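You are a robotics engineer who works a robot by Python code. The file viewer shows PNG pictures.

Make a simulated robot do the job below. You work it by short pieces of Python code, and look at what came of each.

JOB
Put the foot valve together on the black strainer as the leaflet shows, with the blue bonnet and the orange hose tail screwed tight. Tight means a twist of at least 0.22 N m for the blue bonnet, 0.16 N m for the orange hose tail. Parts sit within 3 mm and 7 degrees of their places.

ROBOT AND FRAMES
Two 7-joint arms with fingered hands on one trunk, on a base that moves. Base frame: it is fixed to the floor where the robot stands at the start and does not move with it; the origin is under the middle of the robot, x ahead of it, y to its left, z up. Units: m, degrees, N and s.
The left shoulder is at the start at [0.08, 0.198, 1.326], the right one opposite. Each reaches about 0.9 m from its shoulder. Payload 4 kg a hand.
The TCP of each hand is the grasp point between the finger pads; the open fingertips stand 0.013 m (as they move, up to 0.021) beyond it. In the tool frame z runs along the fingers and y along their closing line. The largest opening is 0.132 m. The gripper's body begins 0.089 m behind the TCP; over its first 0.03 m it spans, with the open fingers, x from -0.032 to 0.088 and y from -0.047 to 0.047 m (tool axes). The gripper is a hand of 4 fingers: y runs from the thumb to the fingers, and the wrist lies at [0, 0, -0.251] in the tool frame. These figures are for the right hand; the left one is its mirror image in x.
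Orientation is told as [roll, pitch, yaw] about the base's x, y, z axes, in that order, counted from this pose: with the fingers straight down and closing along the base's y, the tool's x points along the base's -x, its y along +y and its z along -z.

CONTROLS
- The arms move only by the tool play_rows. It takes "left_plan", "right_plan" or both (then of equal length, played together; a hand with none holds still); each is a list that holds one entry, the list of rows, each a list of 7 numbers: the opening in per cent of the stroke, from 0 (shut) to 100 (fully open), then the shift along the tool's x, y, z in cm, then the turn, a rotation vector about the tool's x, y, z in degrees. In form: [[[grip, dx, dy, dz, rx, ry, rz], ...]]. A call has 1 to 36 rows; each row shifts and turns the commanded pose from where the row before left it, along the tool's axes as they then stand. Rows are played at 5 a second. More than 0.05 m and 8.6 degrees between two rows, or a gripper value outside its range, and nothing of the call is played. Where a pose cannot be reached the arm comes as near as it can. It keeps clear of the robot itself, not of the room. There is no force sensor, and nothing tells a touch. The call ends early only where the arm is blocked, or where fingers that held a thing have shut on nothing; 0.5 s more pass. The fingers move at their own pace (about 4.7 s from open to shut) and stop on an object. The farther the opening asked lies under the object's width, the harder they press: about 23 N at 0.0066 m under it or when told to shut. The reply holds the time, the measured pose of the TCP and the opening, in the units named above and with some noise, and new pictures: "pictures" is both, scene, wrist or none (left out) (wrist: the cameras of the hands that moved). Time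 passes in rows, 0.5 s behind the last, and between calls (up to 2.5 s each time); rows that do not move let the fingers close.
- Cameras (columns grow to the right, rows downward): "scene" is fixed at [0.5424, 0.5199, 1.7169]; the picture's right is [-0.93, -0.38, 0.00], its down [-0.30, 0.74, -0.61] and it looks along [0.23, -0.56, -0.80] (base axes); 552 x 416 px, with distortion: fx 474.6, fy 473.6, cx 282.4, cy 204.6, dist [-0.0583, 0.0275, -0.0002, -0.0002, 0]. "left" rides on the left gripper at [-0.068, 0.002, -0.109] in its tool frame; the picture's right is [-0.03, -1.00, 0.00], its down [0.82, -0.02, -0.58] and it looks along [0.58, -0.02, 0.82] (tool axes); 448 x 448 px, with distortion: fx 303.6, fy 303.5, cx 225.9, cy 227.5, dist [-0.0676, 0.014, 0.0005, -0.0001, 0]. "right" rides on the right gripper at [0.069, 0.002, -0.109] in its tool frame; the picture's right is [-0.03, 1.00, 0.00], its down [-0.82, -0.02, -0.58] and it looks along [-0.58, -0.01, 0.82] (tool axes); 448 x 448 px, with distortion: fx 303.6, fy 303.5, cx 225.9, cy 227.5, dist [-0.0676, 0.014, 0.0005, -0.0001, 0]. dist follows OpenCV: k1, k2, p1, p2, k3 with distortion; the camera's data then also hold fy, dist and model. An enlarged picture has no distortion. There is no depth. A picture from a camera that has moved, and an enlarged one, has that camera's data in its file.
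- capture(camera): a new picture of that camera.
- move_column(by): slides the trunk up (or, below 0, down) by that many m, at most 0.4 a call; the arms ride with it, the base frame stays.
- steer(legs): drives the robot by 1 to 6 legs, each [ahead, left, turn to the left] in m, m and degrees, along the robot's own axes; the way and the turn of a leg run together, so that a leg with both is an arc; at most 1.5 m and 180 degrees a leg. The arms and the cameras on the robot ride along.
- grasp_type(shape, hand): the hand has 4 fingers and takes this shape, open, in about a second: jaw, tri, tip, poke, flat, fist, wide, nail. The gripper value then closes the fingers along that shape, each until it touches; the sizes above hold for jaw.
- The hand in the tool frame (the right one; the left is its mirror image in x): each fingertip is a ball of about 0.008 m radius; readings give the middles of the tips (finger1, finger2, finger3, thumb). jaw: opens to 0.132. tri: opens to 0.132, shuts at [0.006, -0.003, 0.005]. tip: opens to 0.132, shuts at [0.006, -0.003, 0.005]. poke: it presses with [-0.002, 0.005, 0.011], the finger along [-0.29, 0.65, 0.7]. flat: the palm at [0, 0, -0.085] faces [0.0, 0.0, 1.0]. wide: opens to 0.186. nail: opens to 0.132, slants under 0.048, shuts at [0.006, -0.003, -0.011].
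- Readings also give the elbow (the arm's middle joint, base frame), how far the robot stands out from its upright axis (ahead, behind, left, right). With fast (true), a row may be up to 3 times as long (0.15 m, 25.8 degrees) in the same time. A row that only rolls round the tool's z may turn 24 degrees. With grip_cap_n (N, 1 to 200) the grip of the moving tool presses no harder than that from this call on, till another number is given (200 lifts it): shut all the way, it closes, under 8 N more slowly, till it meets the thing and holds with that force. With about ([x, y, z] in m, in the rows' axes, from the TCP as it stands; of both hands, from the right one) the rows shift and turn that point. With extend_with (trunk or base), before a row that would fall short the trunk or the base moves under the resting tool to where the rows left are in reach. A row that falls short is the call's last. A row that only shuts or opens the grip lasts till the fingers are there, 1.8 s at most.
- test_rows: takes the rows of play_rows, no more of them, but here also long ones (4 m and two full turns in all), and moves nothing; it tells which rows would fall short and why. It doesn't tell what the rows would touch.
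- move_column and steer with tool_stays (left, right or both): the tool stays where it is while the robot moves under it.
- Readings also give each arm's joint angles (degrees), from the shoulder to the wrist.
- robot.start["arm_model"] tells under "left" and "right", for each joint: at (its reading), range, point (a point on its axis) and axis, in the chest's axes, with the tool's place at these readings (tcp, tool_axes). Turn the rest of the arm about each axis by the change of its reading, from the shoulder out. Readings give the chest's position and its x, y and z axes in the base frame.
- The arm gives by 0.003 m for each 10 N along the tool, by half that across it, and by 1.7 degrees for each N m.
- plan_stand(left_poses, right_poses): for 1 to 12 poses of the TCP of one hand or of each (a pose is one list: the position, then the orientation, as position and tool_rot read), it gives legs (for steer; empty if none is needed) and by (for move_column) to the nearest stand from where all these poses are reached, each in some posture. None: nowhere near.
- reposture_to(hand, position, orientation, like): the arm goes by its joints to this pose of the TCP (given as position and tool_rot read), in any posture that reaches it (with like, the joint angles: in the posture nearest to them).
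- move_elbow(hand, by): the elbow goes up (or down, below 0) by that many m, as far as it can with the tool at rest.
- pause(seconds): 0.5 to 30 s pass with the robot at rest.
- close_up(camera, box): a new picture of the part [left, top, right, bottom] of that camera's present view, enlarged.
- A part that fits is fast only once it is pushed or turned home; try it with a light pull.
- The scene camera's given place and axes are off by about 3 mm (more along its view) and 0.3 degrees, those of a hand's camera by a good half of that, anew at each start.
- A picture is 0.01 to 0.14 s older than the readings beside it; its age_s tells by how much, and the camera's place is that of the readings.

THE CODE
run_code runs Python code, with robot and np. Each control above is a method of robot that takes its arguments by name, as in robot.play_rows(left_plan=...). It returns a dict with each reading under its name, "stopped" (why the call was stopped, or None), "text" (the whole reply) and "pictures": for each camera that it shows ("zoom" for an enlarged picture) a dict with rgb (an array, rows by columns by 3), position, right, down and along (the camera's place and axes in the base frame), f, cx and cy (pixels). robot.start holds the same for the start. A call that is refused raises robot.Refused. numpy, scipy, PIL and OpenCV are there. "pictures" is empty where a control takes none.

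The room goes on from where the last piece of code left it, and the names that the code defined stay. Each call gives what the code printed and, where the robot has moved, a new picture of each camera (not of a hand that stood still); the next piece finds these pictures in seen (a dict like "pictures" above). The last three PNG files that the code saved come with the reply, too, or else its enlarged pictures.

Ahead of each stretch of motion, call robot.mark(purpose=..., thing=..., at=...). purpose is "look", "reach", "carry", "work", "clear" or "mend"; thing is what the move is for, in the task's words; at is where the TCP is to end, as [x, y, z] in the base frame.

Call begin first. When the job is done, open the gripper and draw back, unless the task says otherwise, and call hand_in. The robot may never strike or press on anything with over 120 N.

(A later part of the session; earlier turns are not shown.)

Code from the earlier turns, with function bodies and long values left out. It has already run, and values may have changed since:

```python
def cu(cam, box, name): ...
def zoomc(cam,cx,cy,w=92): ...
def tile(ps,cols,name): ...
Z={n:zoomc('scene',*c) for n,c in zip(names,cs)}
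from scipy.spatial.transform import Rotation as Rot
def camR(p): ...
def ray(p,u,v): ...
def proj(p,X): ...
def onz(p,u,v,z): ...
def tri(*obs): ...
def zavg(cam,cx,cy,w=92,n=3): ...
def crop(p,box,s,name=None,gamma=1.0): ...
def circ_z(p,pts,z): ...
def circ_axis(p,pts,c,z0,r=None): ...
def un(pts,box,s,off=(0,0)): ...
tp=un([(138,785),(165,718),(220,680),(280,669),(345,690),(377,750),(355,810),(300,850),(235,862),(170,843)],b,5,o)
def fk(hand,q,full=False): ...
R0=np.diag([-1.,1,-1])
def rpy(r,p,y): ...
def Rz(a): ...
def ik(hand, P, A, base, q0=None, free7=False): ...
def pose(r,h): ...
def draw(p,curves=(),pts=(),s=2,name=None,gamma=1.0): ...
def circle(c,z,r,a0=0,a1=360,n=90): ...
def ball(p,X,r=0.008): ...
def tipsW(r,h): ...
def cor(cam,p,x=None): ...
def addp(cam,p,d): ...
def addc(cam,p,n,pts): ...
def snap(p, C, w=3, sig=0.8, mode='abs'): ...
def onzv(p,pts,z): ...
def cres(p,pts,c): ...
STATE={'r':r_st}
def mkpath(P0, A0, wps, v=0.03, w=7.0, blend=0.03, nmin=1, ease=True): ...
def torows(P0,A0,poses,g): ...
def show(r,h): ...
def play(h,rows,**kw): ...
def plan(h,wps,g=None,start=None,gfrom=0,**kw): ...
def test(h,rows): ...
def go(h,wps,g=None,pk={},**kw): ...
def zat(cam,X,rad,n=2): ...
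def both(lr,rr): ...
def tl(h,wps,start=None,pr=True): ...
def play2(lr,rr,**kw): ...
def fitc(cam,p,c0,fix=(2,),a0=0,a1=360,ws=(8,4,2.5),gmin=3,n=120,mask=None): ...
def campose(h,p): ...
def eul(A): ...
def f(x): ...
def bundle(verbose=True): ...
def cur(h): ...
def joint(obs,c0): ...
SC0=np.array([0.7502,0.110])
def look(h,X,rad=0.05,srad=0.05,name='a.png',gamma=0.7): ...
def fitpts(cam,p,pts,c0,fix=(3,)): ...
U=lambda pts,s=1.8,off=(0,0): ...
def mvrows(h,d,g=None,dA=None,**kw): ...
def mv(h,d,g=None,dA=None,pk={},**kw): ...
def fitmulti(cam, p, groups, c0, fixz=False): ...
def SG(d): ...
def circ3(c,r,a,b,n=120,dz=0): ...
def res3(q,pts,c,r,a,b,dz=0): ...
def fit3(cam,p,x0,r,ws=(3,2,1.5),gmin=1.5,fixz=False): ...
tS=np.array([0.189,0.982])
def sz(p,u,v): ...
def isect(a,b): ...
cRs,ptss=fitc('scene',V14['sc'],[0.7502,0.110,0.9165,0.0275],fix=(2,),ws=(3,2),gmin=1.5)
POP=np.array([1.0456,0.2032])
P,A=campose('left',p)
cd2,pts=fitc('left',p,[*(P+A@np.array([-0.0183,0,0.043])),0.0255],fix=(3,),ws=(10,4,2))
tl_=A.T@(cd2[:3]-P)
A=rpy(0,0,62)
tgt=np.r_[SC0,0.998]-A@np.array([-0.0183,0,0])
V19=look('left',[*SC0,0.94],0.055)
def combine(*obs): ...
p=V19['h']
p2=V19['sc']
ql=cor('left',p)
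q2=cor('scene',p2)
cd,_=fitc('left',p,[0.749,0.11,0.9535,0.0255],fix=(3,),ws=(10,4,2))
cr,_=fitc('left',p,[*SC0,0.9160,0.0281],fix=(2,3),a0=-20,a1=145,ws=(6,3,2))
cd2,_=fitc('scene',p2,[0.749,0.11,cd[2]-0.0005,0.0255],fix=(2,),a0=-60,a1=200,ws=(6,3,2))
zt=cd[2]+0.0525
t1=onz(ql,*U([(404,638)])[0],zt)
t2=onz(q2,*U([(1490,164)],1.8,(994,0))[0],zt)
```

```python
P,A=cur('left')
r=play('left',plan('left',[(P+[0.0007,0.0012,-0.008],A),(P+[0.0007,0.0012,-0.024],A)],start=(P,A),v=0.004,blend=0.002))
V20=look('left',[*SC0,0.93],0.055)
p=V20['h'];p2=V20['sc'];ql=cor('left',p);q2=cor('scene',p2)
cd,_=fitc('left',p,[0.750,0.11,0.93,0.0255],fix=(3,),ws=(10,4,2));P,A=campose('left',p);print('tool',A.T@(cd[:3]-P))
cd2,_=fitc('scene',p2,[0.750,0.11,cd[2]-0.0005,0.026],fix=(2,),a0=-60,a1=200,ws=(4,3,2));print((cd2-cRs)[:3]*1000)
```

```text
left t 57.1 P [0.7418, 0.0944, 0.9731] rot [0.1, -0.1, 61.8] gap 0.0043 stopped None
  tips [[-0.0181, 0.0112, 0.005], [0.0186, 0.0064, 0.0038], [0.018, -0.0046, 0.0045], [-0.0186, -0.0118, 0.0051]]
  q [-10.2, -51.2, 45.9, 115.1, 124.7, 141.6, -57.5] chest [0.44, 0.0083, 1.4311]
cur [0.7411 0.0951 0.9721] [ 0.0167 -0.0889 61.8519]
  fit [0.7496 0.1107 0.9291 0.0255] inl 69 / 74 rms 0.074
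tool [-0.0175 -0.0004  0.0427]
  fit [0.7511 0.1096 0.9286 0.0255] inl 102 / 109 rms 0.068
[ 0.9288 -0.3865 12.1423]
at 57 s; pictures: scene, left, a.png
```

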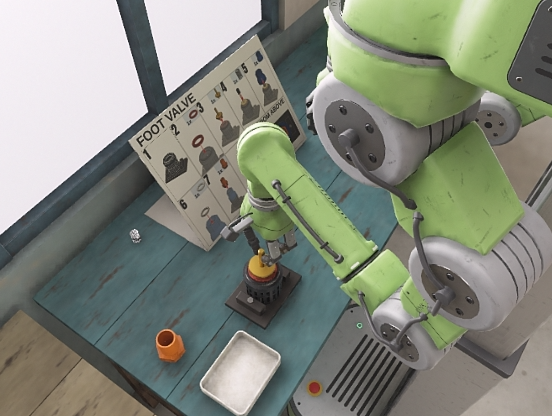

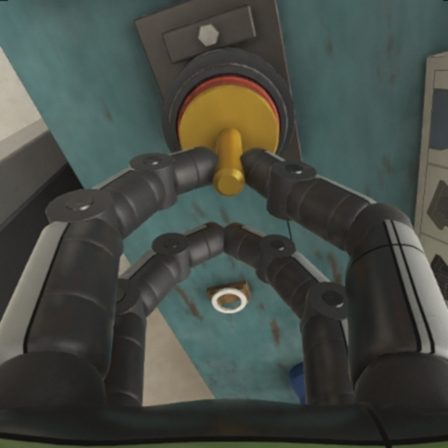

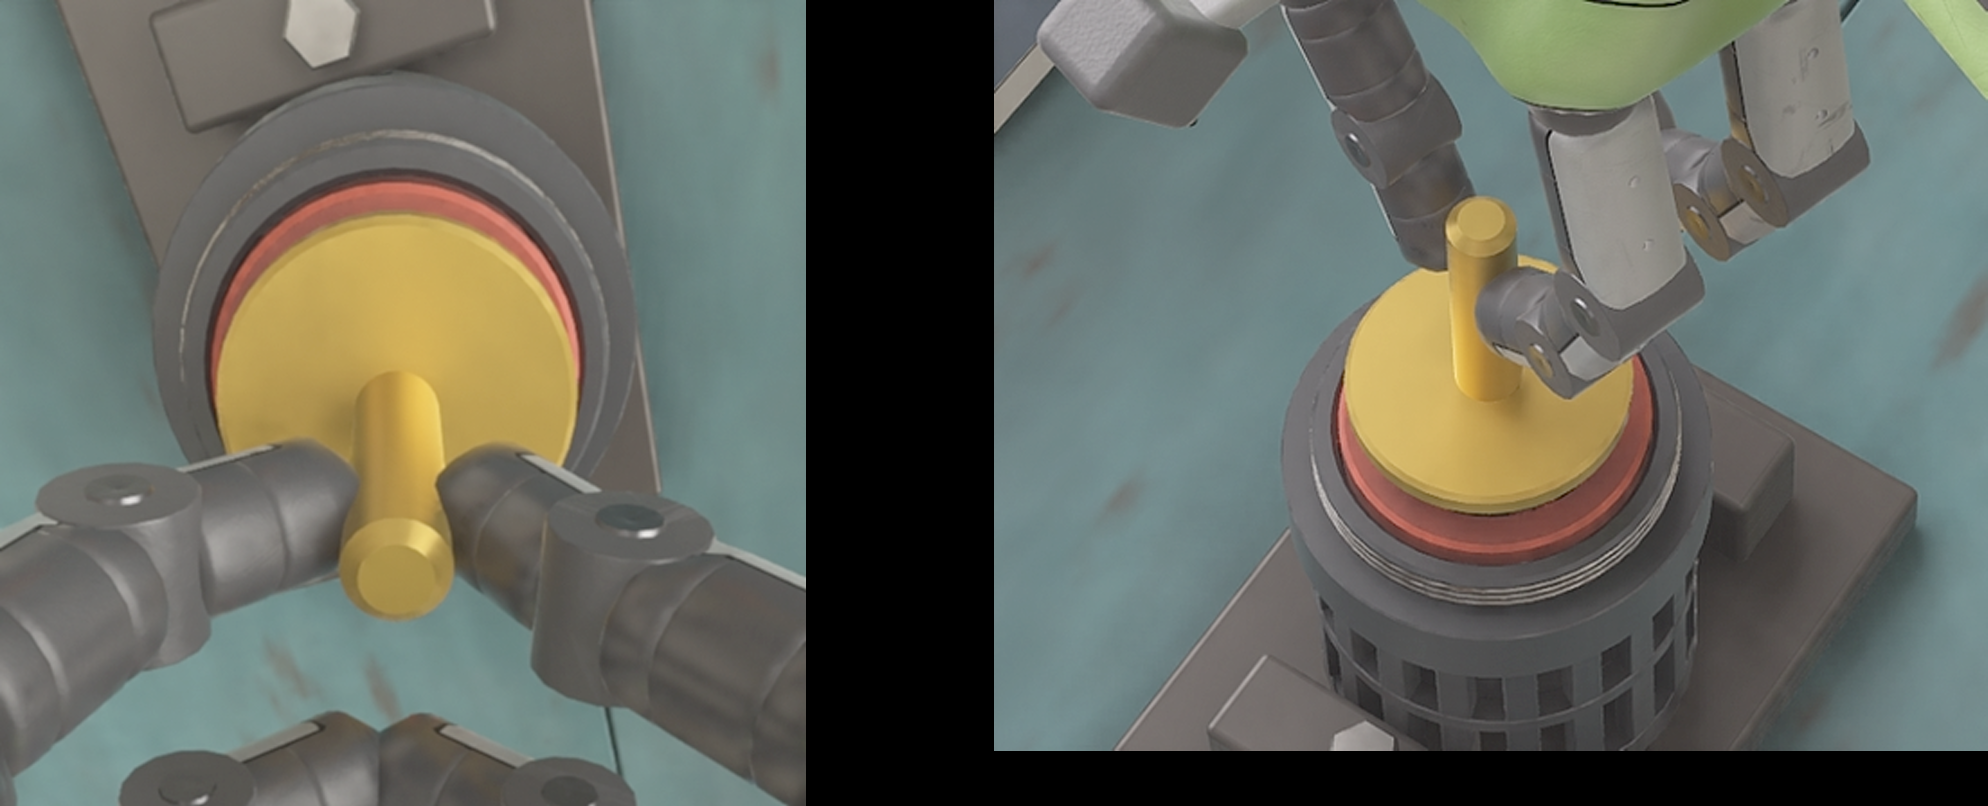

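```python
r=mv('left',[-0.0006,-0.0002,-0.0095],v=0.003)
V21=look('left',[*SC0,0.93],0.055,name='b.png')
cd,_=fitc('left',V21['h'],[0.750,0.11,0.921,0.0255],fix=(3,),ws=(5,3,2));P,A=campose('left',V21['h']);print('tool',A.T@(cd[:3]-P))
robot.mark(purpose='clear',thing='yellow poppet',at=[0.742,0.094,1.0])
r=play('left',[[26,0,0,0,0,0,0]])
V22=look('left',[*SC0,0.93],0.055)
cd2,_=fitc('scene',V22['sc'],[0.750,0.11,0.921,0.0255],fix=(2,),a0=-60,a1=200,ws=(4,3,2));print((cd2-cRs)[:3]*1000)
```

```text
left t 58.4 P [0.7406, 0.094, 0.9639] rot [0.0, -0.2, 61.8] gap 0.004 stopped None
  tips [[-0.0181, 0.0112, 0.005], [0.0186, 0.0064, 0.0038], [0.018, -0.0046, 0.0045], [-0.0186, -0.0118, 0.0051]]
  q [-10.4, -50.2, 43.1, 115.5, 126.7, 138.8, -55.2] chest [0.44, 0.0083, 1.4311]
cur [0.7399 0.0954 0.9636] [-0.0279 -0.1427 61.7653]
  fit [0.7496 0.1106 0.9248 0.0255] inl 28 / 55 rms 0.112
tool [-0.0176 -0.0017  0.0388]
left t 60.2 P [0.741, 0.0962, 0.9613] rot [0.0, -0.2, 61.8] gap 0.035 stopped None
  tips [[-0.0183, 0.025, 0.0045], [0.0175, 0.0252, 0.005], [0.0188, -0.025, 0.0049], [-0.0186, -0.025, 0.0052]]
  q [-10.4, -50.8, 44.2, 114.6, 127.3, 137.9, -54.6] chest [0.4399, 0.0083, 1.4311]
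cur [0.7408 0.0954 0.9624] [-0.1227 -0.2772 61.6772]
  fit [0.7493 0.1102 0.921  0.0254] inl 87 / 105 rms 0.080
[-0.865   0.2091  4.5   ]
at 60 s; pictures: scene, left, b.png, a.png
```

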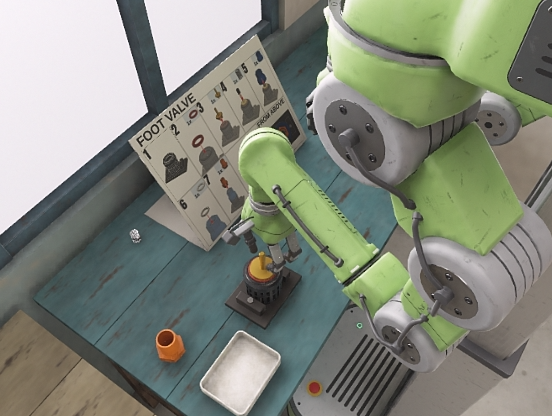

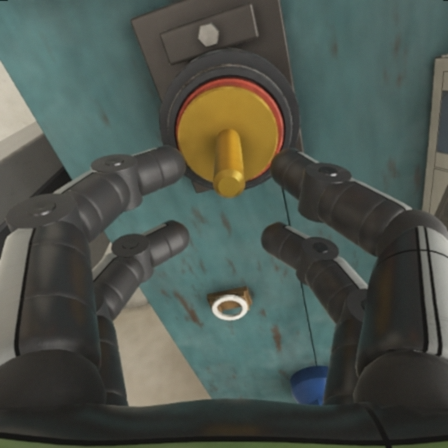

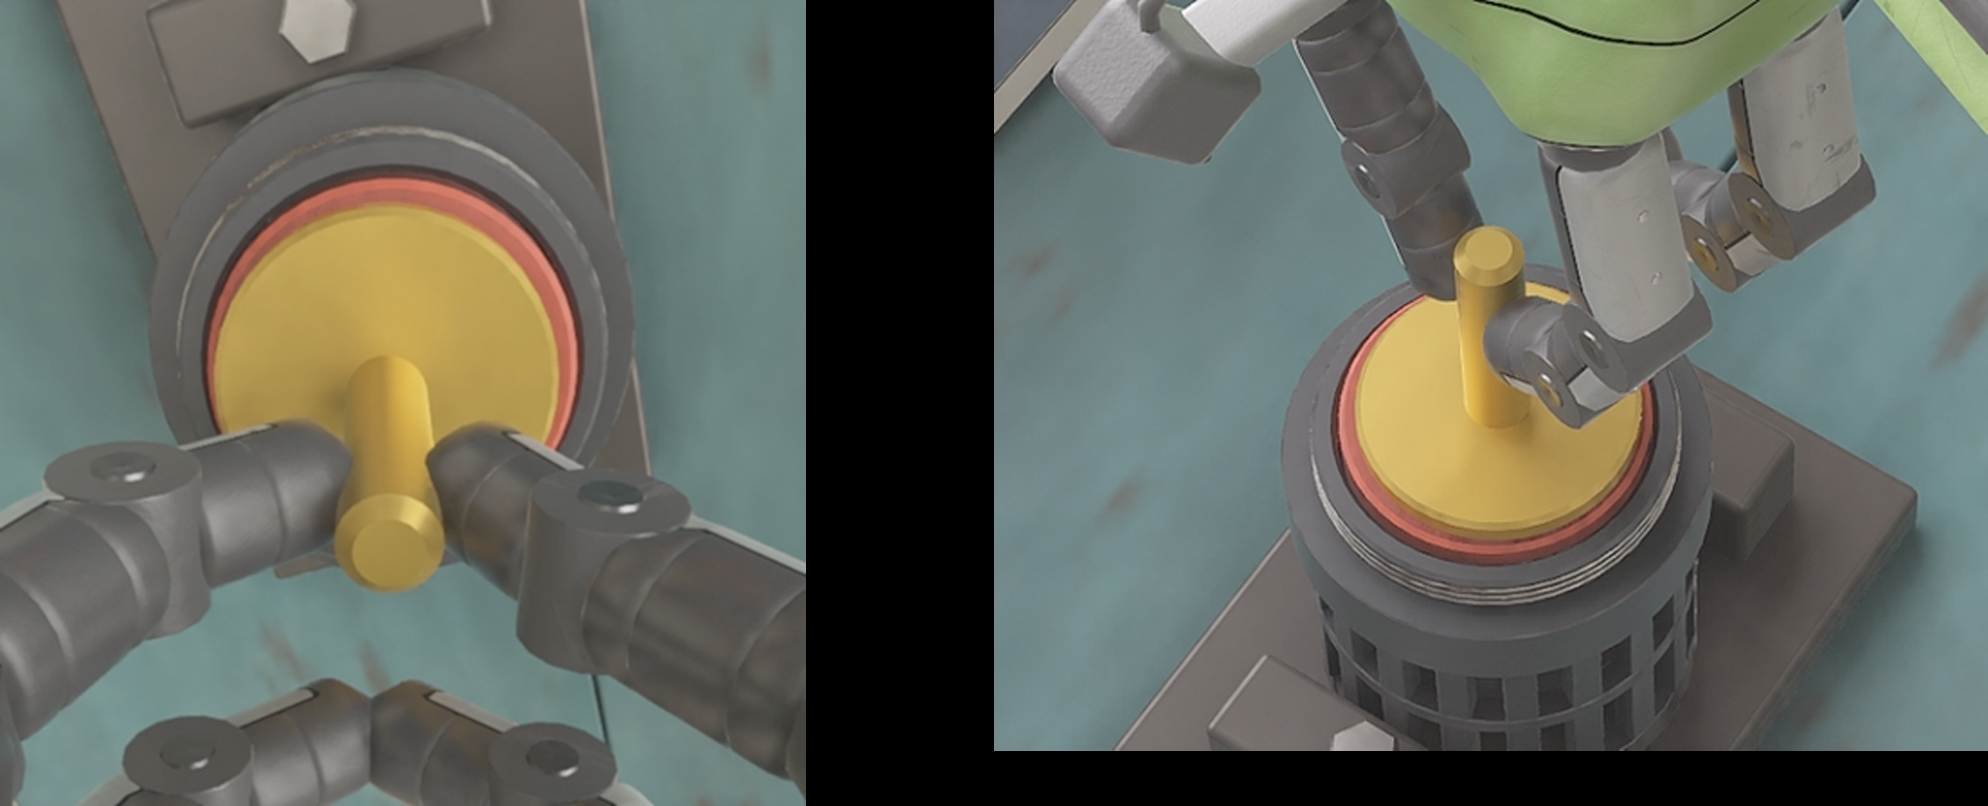

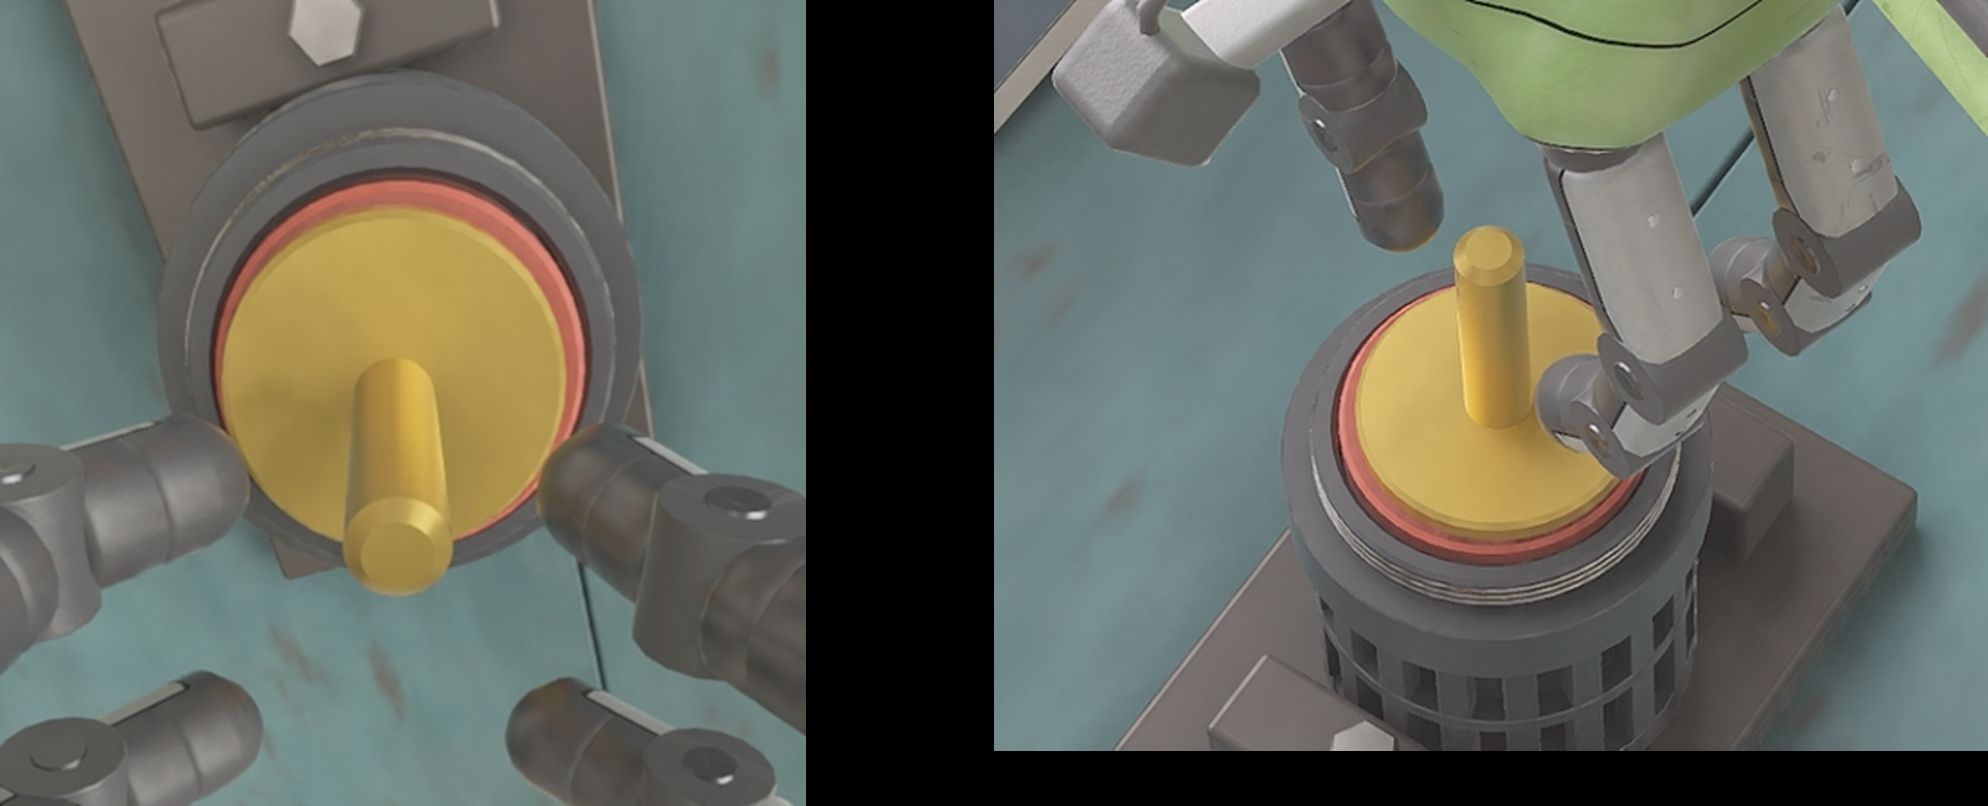

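```python
qs2=cor('scene',V22['sc']);ql=cor('left',V22['h'])
STEM,e=tri((ql,*U([(399,555)])[0]),(qs2,*U([(1489,248)],1.8,(994,0))[0]));print('stem top',STEM,e)
def lean(yaw,l): return Rz(yaw)@Rot.from_euler('y',l,degrees=True).as_matrix()@R0
A=lean(79,15);print('tool z',A[:,2])
PIN=np.array([-0.0183,-0.0002,0.005]);SPR=np.array([1.0655,0.1007])
tgt=np.r_[SPR,0.882]-A@PIN;print(tgt)
P,A0=cur('left')
robot.mark(purpose='reach',thing='spring',at=[float(tgt[0]),float(tgt[1]),0.85])
r=go('left',[(P+[0,0,0.042],A0),([0.88,0.102,0.995],lean(70,0)),([0.975,0.13,0.945],lean(77,12)),(tgt+[-0.005,0.008,0.02],A),(tgt,A)],g=26,v=0.016,blend=0.012)
V23=look('left',[*SPR,0.84],0.04)
```

```text
stem top [0.7492 0.1102 0.9729] [np.float64(0.0002196414401662566), np.float64(0.0002196414401661214)]
tool z [-0.0494 -0.2541 -0.9659]
[1.0622 0.0847 0.8916]
left t 66.5 P [1.0617, 0.0852, 0.8906] rot [-0.1, 14.8, 79.2] gap 0.035 stopped None
  tips [[-0.0183, 0.025, 0.0045], [0.0175, 0.0252, 0.005], [0.0188, -0.025, 0.0049], [-0.0186, -0.025, 0.0052]]
  q [12.5, 21.3, 19.0, 49.9, 158.1, 112.2, -44.0] chest [0.4443, 0.0089, 1.4302]
cur [1.0618 0.0853 0.8897] [-0.1502 14.8487 79.144 ]
at 67 s; pictures: scene, left, a.png
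```

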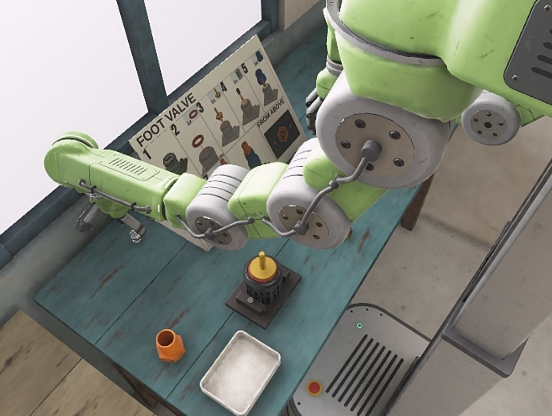

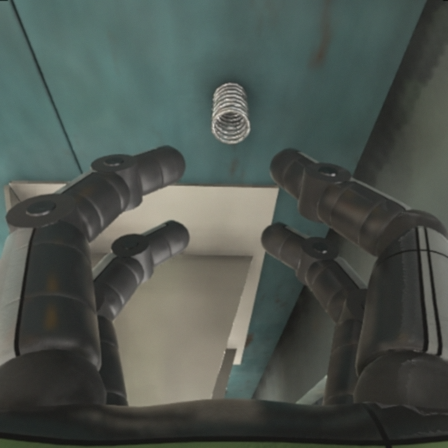

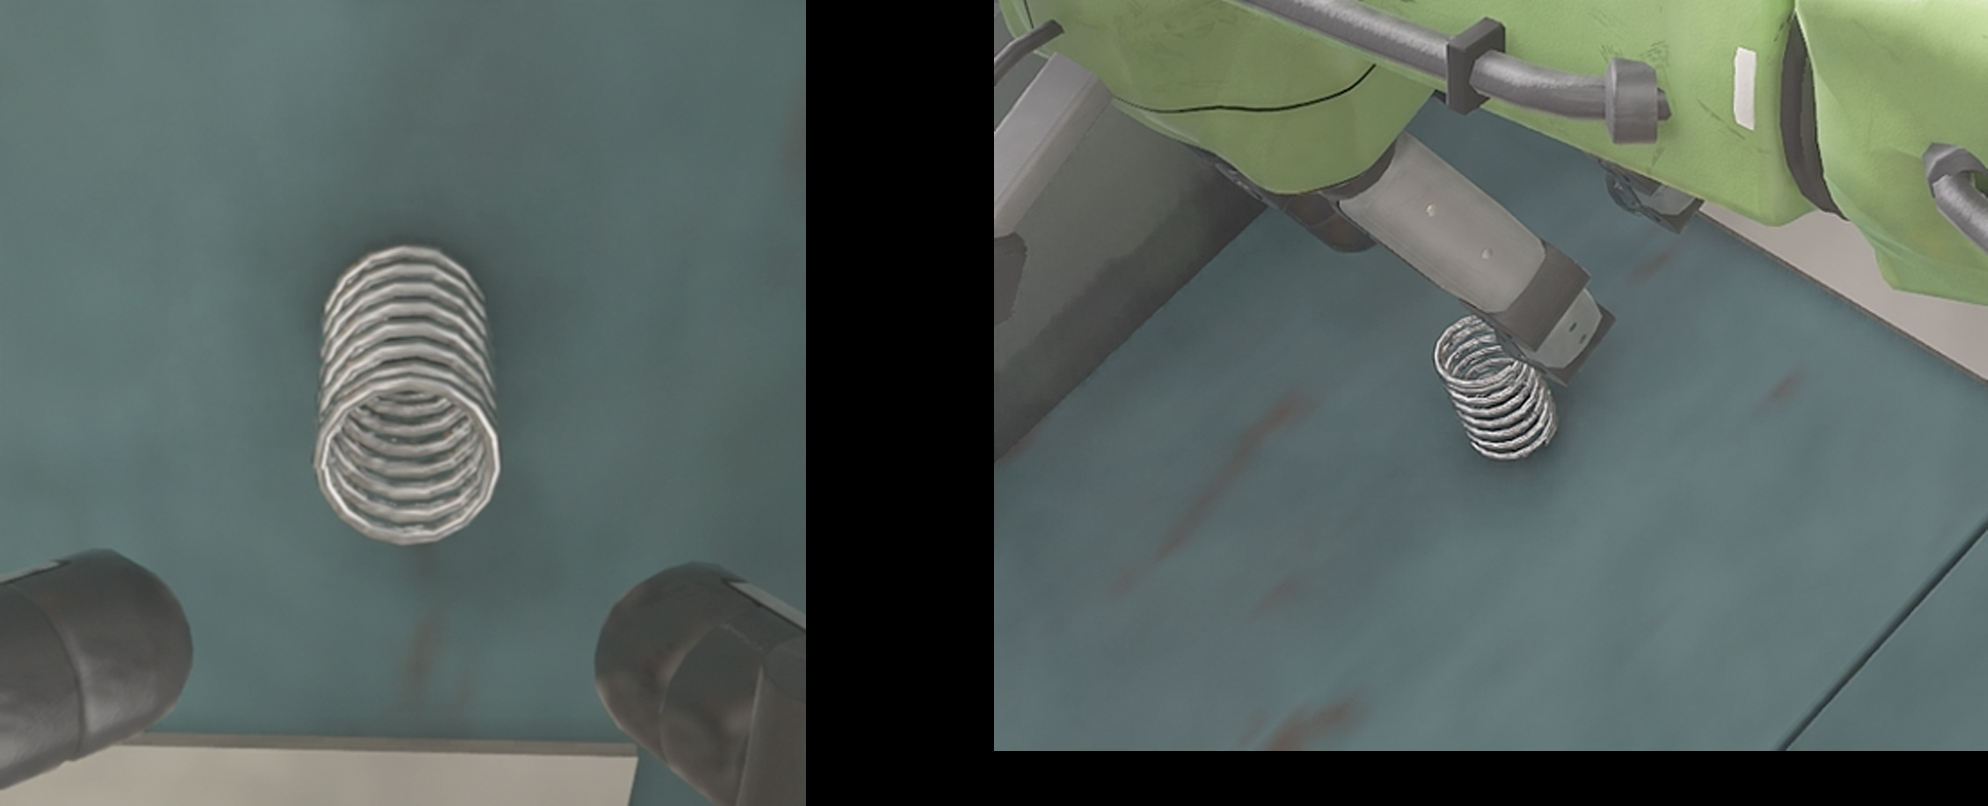

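```python
p=V23['h'];ql=cor('left',p)
top=U([(320,462),(330,423),(362,394),(408,384),(455,395),(486,424),(496,463),(485,502),(453,531),(408,541),(362,530),(331,501)])
c=fitpts('left',p,top,[*SPR,0.85,0.00875]);c2=fitpts('left',p,top,[*SPR,0.85,0.00875],fix=(2,))
qs=cor('scene',Z['spring']);cs_=circ_z(qs,tp,0.85)
print(tri((ql,*proj(ql,c[:3])[0]),(qs,*proj(qs,np.r_[cs_[0],0.85])[0])))
print(circ_axis(ql,U([(405,250),(362,260),(448,260),(332,290),(480,290)]),c2[:2],0.82,0.00875))
def base_now():
    r=STATE['r'];return (r['chest position'][0],r['chest position'][1],float(np.degrees(np.arctan2(r['chest axes'][0][1],r['chest axes'][0][0]))),r['chest position'][2])
for l in (15,12,10):
    A=lean(79,l);tg=np.r_[SPR,0.841]-A@PIN;q,e=ik('left',tg,A,base_now(),r['left_joint angles']);print(l,q.round(0),'wrist t',(tg-0.251*A[:,2])[:2]@tS)
F=cor('left',V23['full']);print('leaflet side t',onz(F,279,188,0.823)[:2]@tS,onz(F,8,183,0.823)[:2]@tS)
```

```text
pts [1.0659 0.1005 0.8495 0.0088] rms 0.070
  pts [1.066  0.1008 0.85   0.0087] rms 0.070
(array([1.0659, 0.1011, 0.85  ]), [np.float64(0.00027117035646807445), np.float64(0.00027117035646812715)])
(np.float64(0.8224538552693877), 0.00875, np.float64(0.00023399492865594306))
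15 [ 12.  25.  13.  45. 163. 103. -41.] wrist t 0.3488495125156735
12 [ 11.  24.  14.  46. 160. 103. -39.] wrist t 0.3355932956987926
10 [ 10.  24.  14.  46. 158. 103. -38.] wrist t 0.3266997706149535
leaflet side t 0.2377959951708896 0.23819628984939806
at 67 s; pictures: none, as the robot has not moved
```

```python
SPR=np.array([1.0659,0.1008]);A=lean(79,11);tgt=np.r_[SPR,0.8405]-A@PIN
robot.mark(purpose='reach',thing='spring',at=[float(x) for x in tgt])
r=go('left',[(tgt,A)],v=0.007)
V24=look('left',[*SPR,0.84],0.03)
```

```text
left t 68.6 P [1.0636, 0.0843, 0.8506] rot [0.3, 11.3, 79.1] gap 0.035 stopped None
  tips [[-0.0183, 0.025, 0.0045], [0.0175, 0.0252, 0.005], [0.0188, -0.025, 0.0049], [-0.0186, -0.025, 0.0052]]
  q [10.7, 25.0, 13.1, 45.2, 159.6, 102.3, -38.9] chest [0.4445, 0.0089, 1.4302]
cur [1.0627 0.0849 0.8502] [ 0.2633 11.3509 79.1092]
at 69 s; pictures: scene, left, a.png
```

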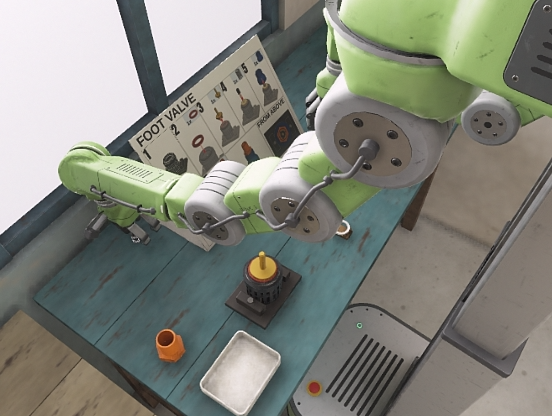

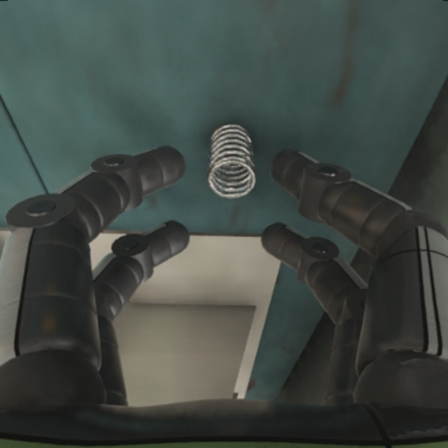

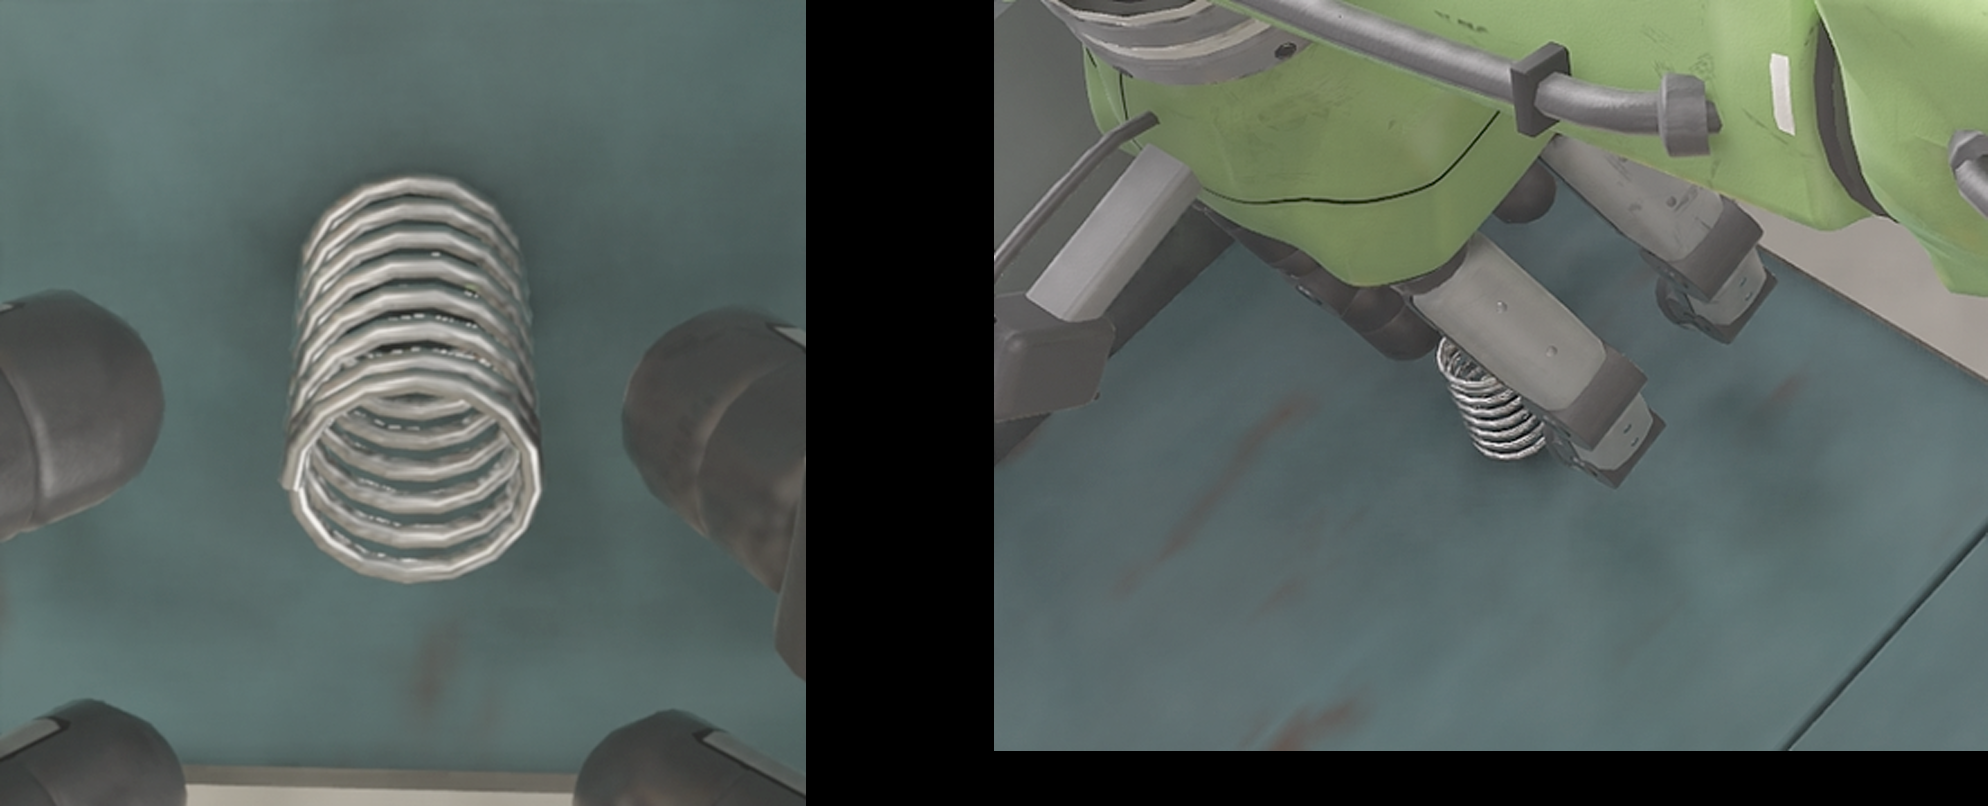

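```python
p=V24['h'];ql=cor('left',p);P,A=campose('left',p)
top=U([(297,470),(311,428),(352,392),(414,380),(476,394),(518,432),(534,480),(519,527),(476,563),(412,576),(350,561),(308,522)])
c=fitpts('left',p,top,[*SPR,0.85,0.00875]);c2=fitpts('left',p,top,[*SPR,0.85,0.00875],fix=(2,))
pin=P+A@PIN;d=np.r_[(c[:2]+c2[:2])/2-pin[:2],0];print(pin,d*1000)
assert np.linalg.norm(d)<0.003
rows=mvrows('left',d,v=0.004,ease=False)+[[26,0,0,0,0,0,0],[0,0,0,0,0,0,0],[0,0,0,0,0,0,0]]
r=play('left',rows,grip_cap_n=7)
V25=look('left',[*SPR,0.84],0.03)
```

```text
pts [1.0667 0.1003 0.8486 0.0088] rms 0.135
  pts [1.0668 0.1014 0.85   0.0086] rms 0.133
[1.0658 0.1017 0.8416] [ 0.9846 -0.8314  0.    ]
left t 71.3 P [1.0644, 0.0826, 0.8496] rot [0.3, 11.3, 79.1] gap 0.0117 stopped None
  tips [[-0.0173, 0.0144, 0.0052], [0.0181, 0.0058, 0.0047], [0.0182, -0.0048, 0.0049], [-0.019, -0.0169, 0.0047]]
  q [10.6, 25.5, 12.9, 44.8, 159.7, 102.0, -38.7] chest [0.4444, 0.0089, 1.4302]
cur [1.0633 0.084  0.8497] [ 0.2502 11.3918 79.1434]
at 71 s; pictures: scene, left, a.png
```

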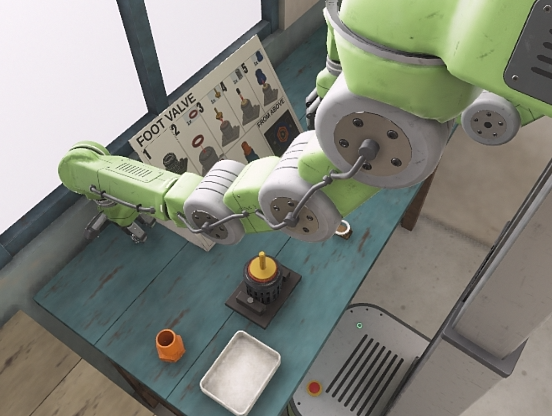

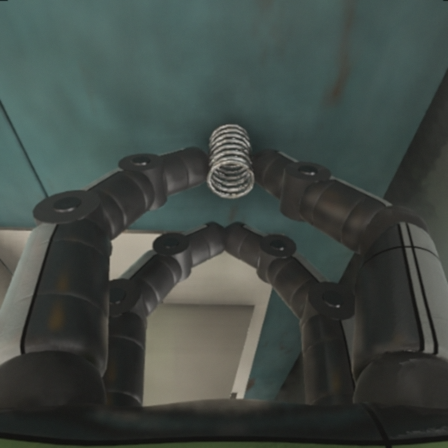

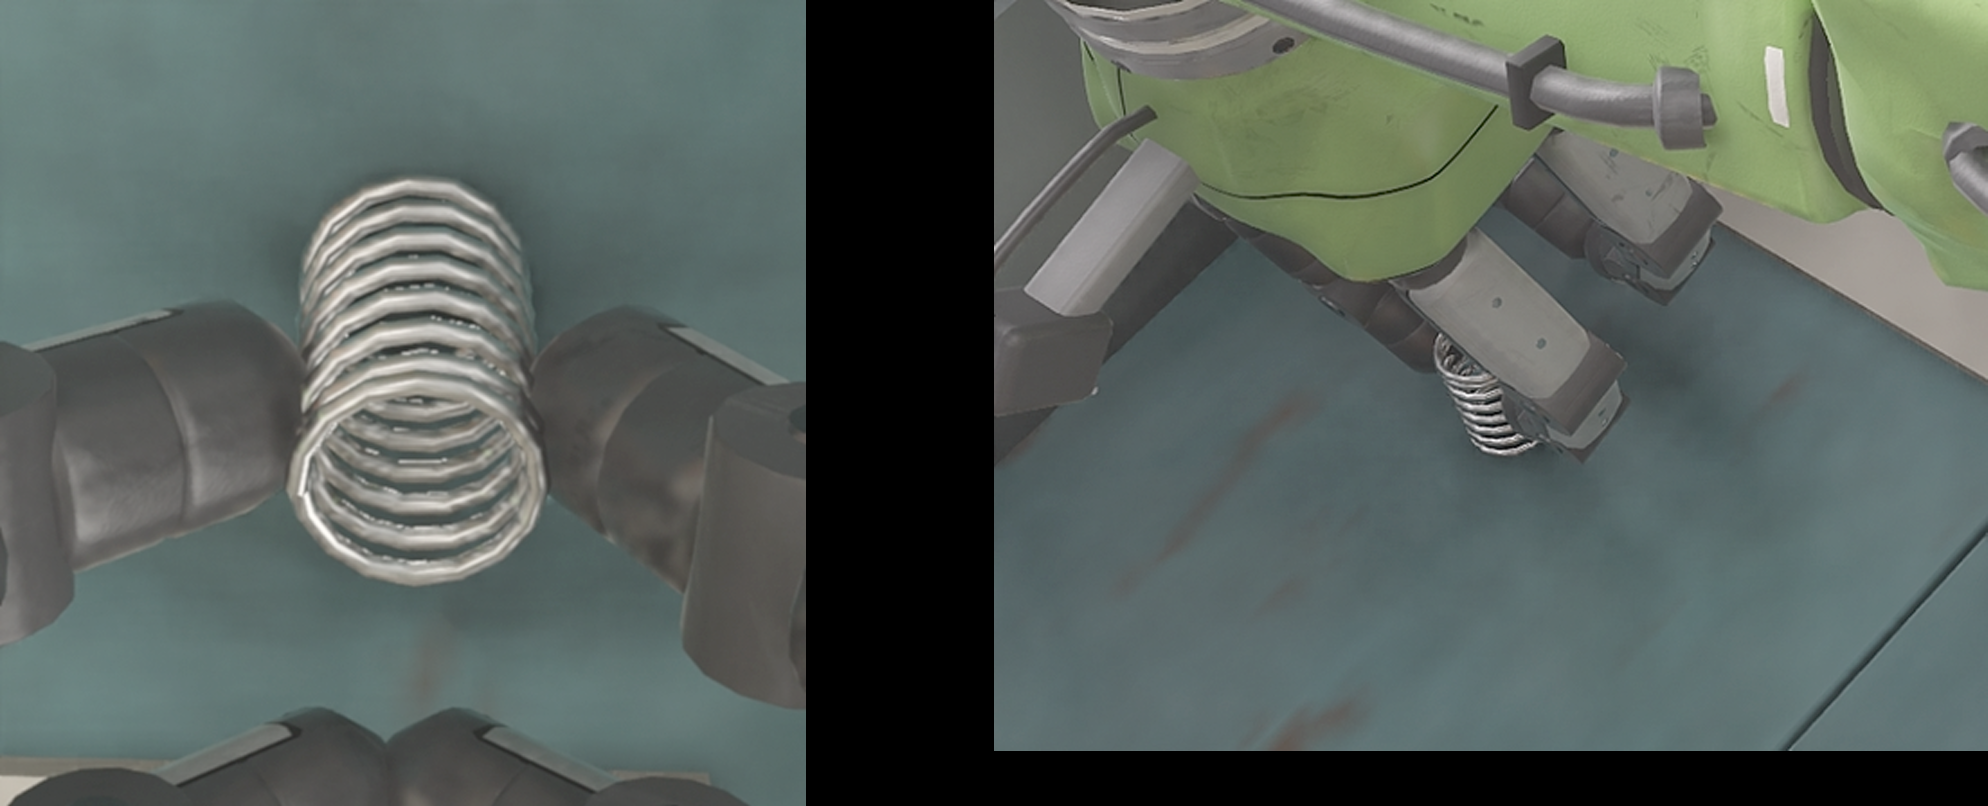

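```python
robot.mark(purpose='carry',thing='spring',at=[0.741,0.095,0.952])
P,A=cur('left');ASP=A.copy()
r=go('left',[(P+[0,0,0.04],A),([1.0,0.115,0.96],A)],start=(P,A),v=0.013,blend=0.02)
P,A=cur('left');V26=look('left',P+A@PIN,0.03)
for base in [(0.32,0.035,-12,1.43),(0.33,0.02,-10,1.43)]:
    print(base)
    for n,(P_,A_) in dict(S=([0.741,0.095,1.015],lean(62,11)),S2=([0.741,0.095,0.952],lean(62,11)),tail=([0.862,0.296,0.845],rpy(0,0,45)),mid=([0.82,0.2,1.0],rpy(0,0,45)),Sh=([0.75,0.11,1.07],rpy(0,0,45))).items():
        q,e=ik('left',P_,A_,base,q0=[0,-30,40,90,130,130,-50],free7=True);print(' L',n,q.round(0),round(e,1))
    for n,P_ in dict(bon=[0.685,-0.329,0.885],bon2=[0.685,-0.3,0.98],wash=[0.65,-0.094,0.84],S=[0.75,0.11,0.97],Shigh=[0.75,0.11,1.06]).items():
        q,e=ik('right',P_,rpy(0,0,0),base,q0=[0,-30,40,90,130,130,30],free7=True);print(' R',n,q.round(0),round(e,1))
```

```text
left t 74.3 P [1.0004, 0.115, 0.9604] rot [0.1, 11.0, 79.3] gap 0.0116 stopped None
  tips [[-0.0173, 0.0144, 0.0052], [0.0181, 0.0058, 0.0047], [0.0182, -0.0048, 0.0049], [-0.019, -0.0169, 0.0047]]
  q [13.7, -0.1, 39.7, 66.7, 139.1, 137.7, -57.7] chest [0.4438, 0.009, 1.4302]
cur [0.9997 0.1154 0.9596] [ 0.168  11.0033 79.2951]
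(0.32, 0.035, -12, 1.43)
 L S [ -1. -34.  72.  74. 127. 154. -75.] 0.0
 L S2 [ -1. -25.  50.  83. 135. 143. -68.] 0.0
 L tail [ 23.   4.  27.  59. 145. 109. -91.] 0.0
 L mid [  10.  -21.   66.   66.  123.  144. -100.] 0.0
 L Sh [ -6. -44.  94.  64. 116. 153. -91.] 0.0
 R bon [ 13. -14.  36.  77. 137. 123.  22.] 0.0
 R bon2 [  9. -24.  58.  78. 122. 145.  11.] 0.0
 R wash [-27. -21.  29.  85. 142. 114.  68.] 0.0
 R S [-48.  15.  28.  64. 129. 136.  75.] 0.0
 R Shigh [-48.  12.  47.  57. 111. 158.  57.] 0.0
(0.33, 0.02, -10, 1.43)
 L S [ -1. -36.  73.  75. 127. 154. -77.] 0.0
 L S2 [ -1. -27.  51.  83. 134. 144. -70.] 0.0
 L tail [ 23.   3.  27.  60. 145. 109. -93.] 0.0
 L mid [  10.  -22.   67.   66.  123.  144. -102.] 0.0
 L Sh [ -6. -46.  95.  66. 116. 153. -93.] 0.0
 R bon [ 14. -18.  37.  81. 137. 124.  22.] 0.0
 R bon2 [ 10. -29.  59.  81. 122. 145.  12.] 0.0
 R wash [-29. -23.  29.  88. 142. 114.  71.] 0.0
 R S [-48.  13.  29.  65. 128. 137.  76.] 0.0
 R Shigh [-48.  10.  49.  58. 110. 159.  58.] 0.0
at 74 s; pictures: scene, left, a.png
```

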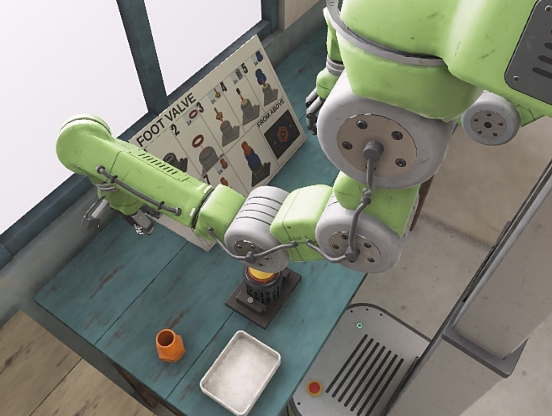

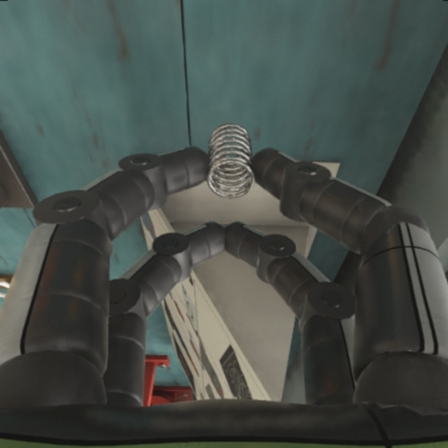

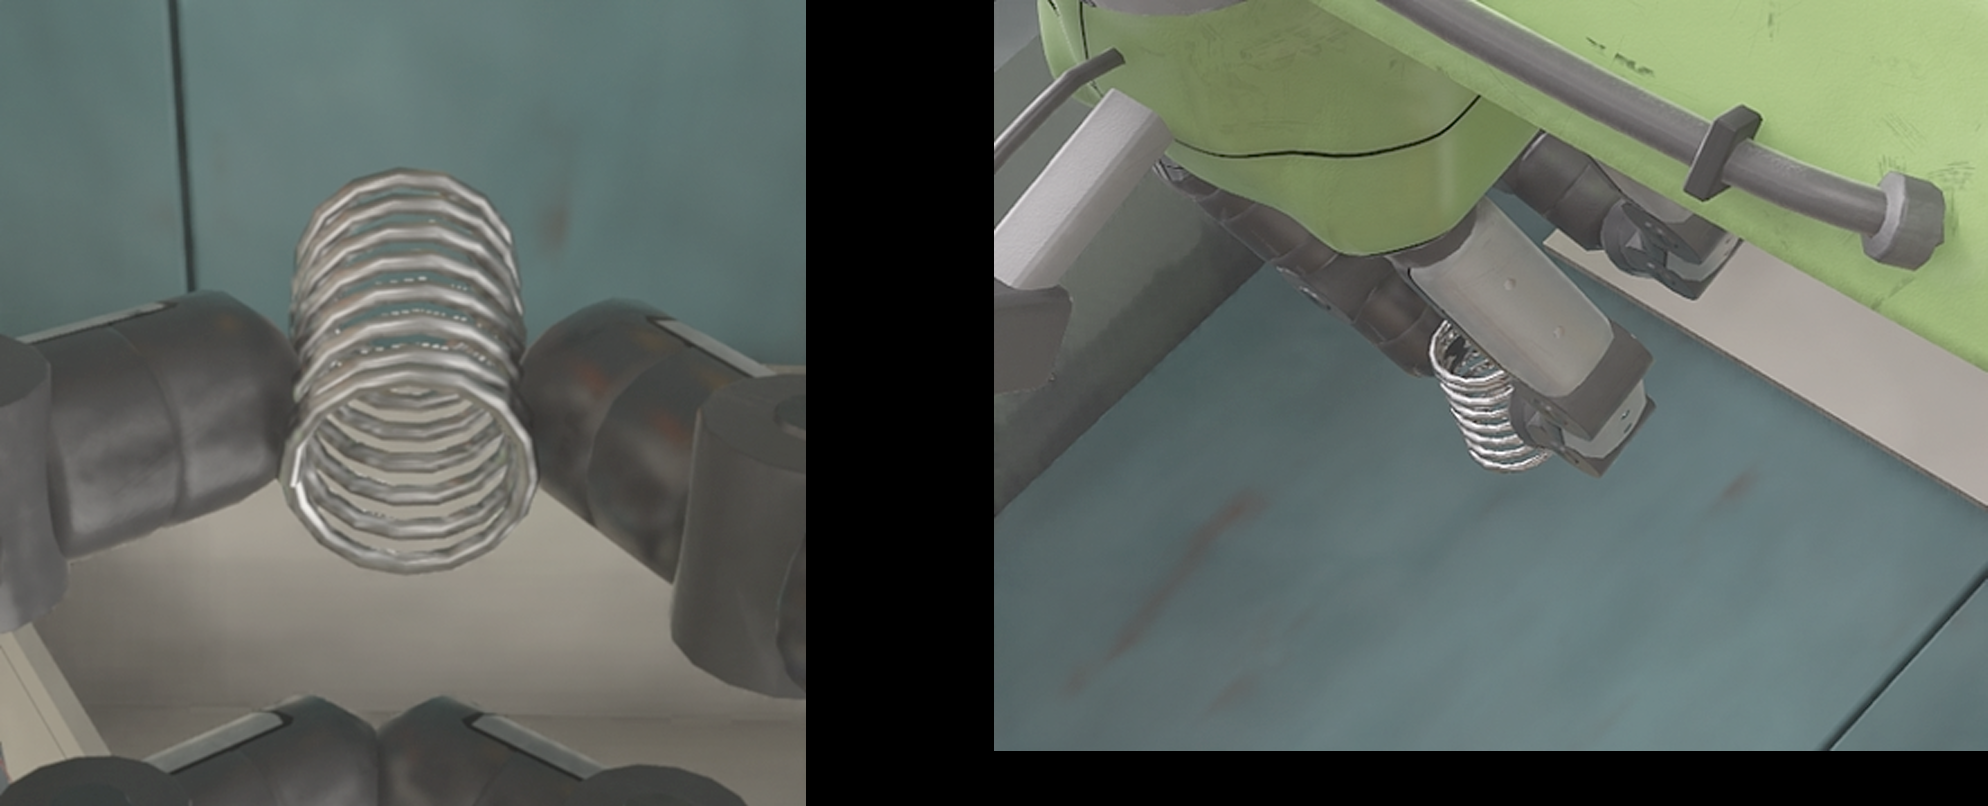

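```python
r=robot.steer(legs=[[-0.12,0,4]]);STATE['r']=r;show(r,'left');show(r,'right');print(r['robot x, y, heading'])
assert r['stopped'] is None
A=Rz(70-79.14)@ASP;PINS=np.array([-0.0183,-0.001,0.005])
tgt=np.r_[STEM[:2],1.008]-A@PINS
P,A0=cur('left')
r=go('left',[([0.81,0.125,1.022],Rz(4)@A),(tgt,A)],v=0.014)
V27=look('left',[*STEM[:2],0.985],0.035)
```

```text
left t 76.2 P [0.8732, 0.1827, 0.9607] rot [0.1, 11.0, 83.3] gap 0.0114 stopped None
  tips [[-0.0177, 0.0153, 0.005], [0.0181, 0.0058, 0.0047], [0.0182, -0.0048, 0.0049], [-0.0191, -0.0159, 0.0053]]
  q [13.7, 0.0, 39.7, 66.5, 139.1, 137.8, -57.7] chest [0.3235, 0.0378, 1.4309]
right t 76.2 P [0.6286, -0.2002, 0.9895] rot [0.5, -0.1, -64.2] gap 0.0687 stopped None
  tips [[0.0185, 0.0421, 0.0053], [-0.0185, 0.0431, 0.0054], [-0.0179, -0.0417, 0.0046], [0.0181, -0.0426, 0.0049]]
  q [-5.3, -47.4, 67.5, 89.4, 126.0, 140.5, 93.5] chest [0.3235, 0.0378, 1.4309]
[0.3239, 0.0368, -11.8]
left t 79.7 P [0.7465, 0.0932, 1.0165] rot [0.8, 11.5, 70.2] gap 0.0125 stopped None
  tips [[-0.0177, 0.0153, 0.005], [0.0181, 0.0058, 0.0047], [0.0182, -0.0048, 0.0049], [-0.0194, -0.0161, 0.0037]]
  q [-1.4, -31.9, 66.1, 79.3, 127.2, 154.1, -66.9] chest [0.3259, 0.0368, 1.4351]
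cur [0.7448 0.0933 1.0159] [ 0.6375 11.5312 70.199 ]
at 80 s; pictures: scene, right, left, a.png
```

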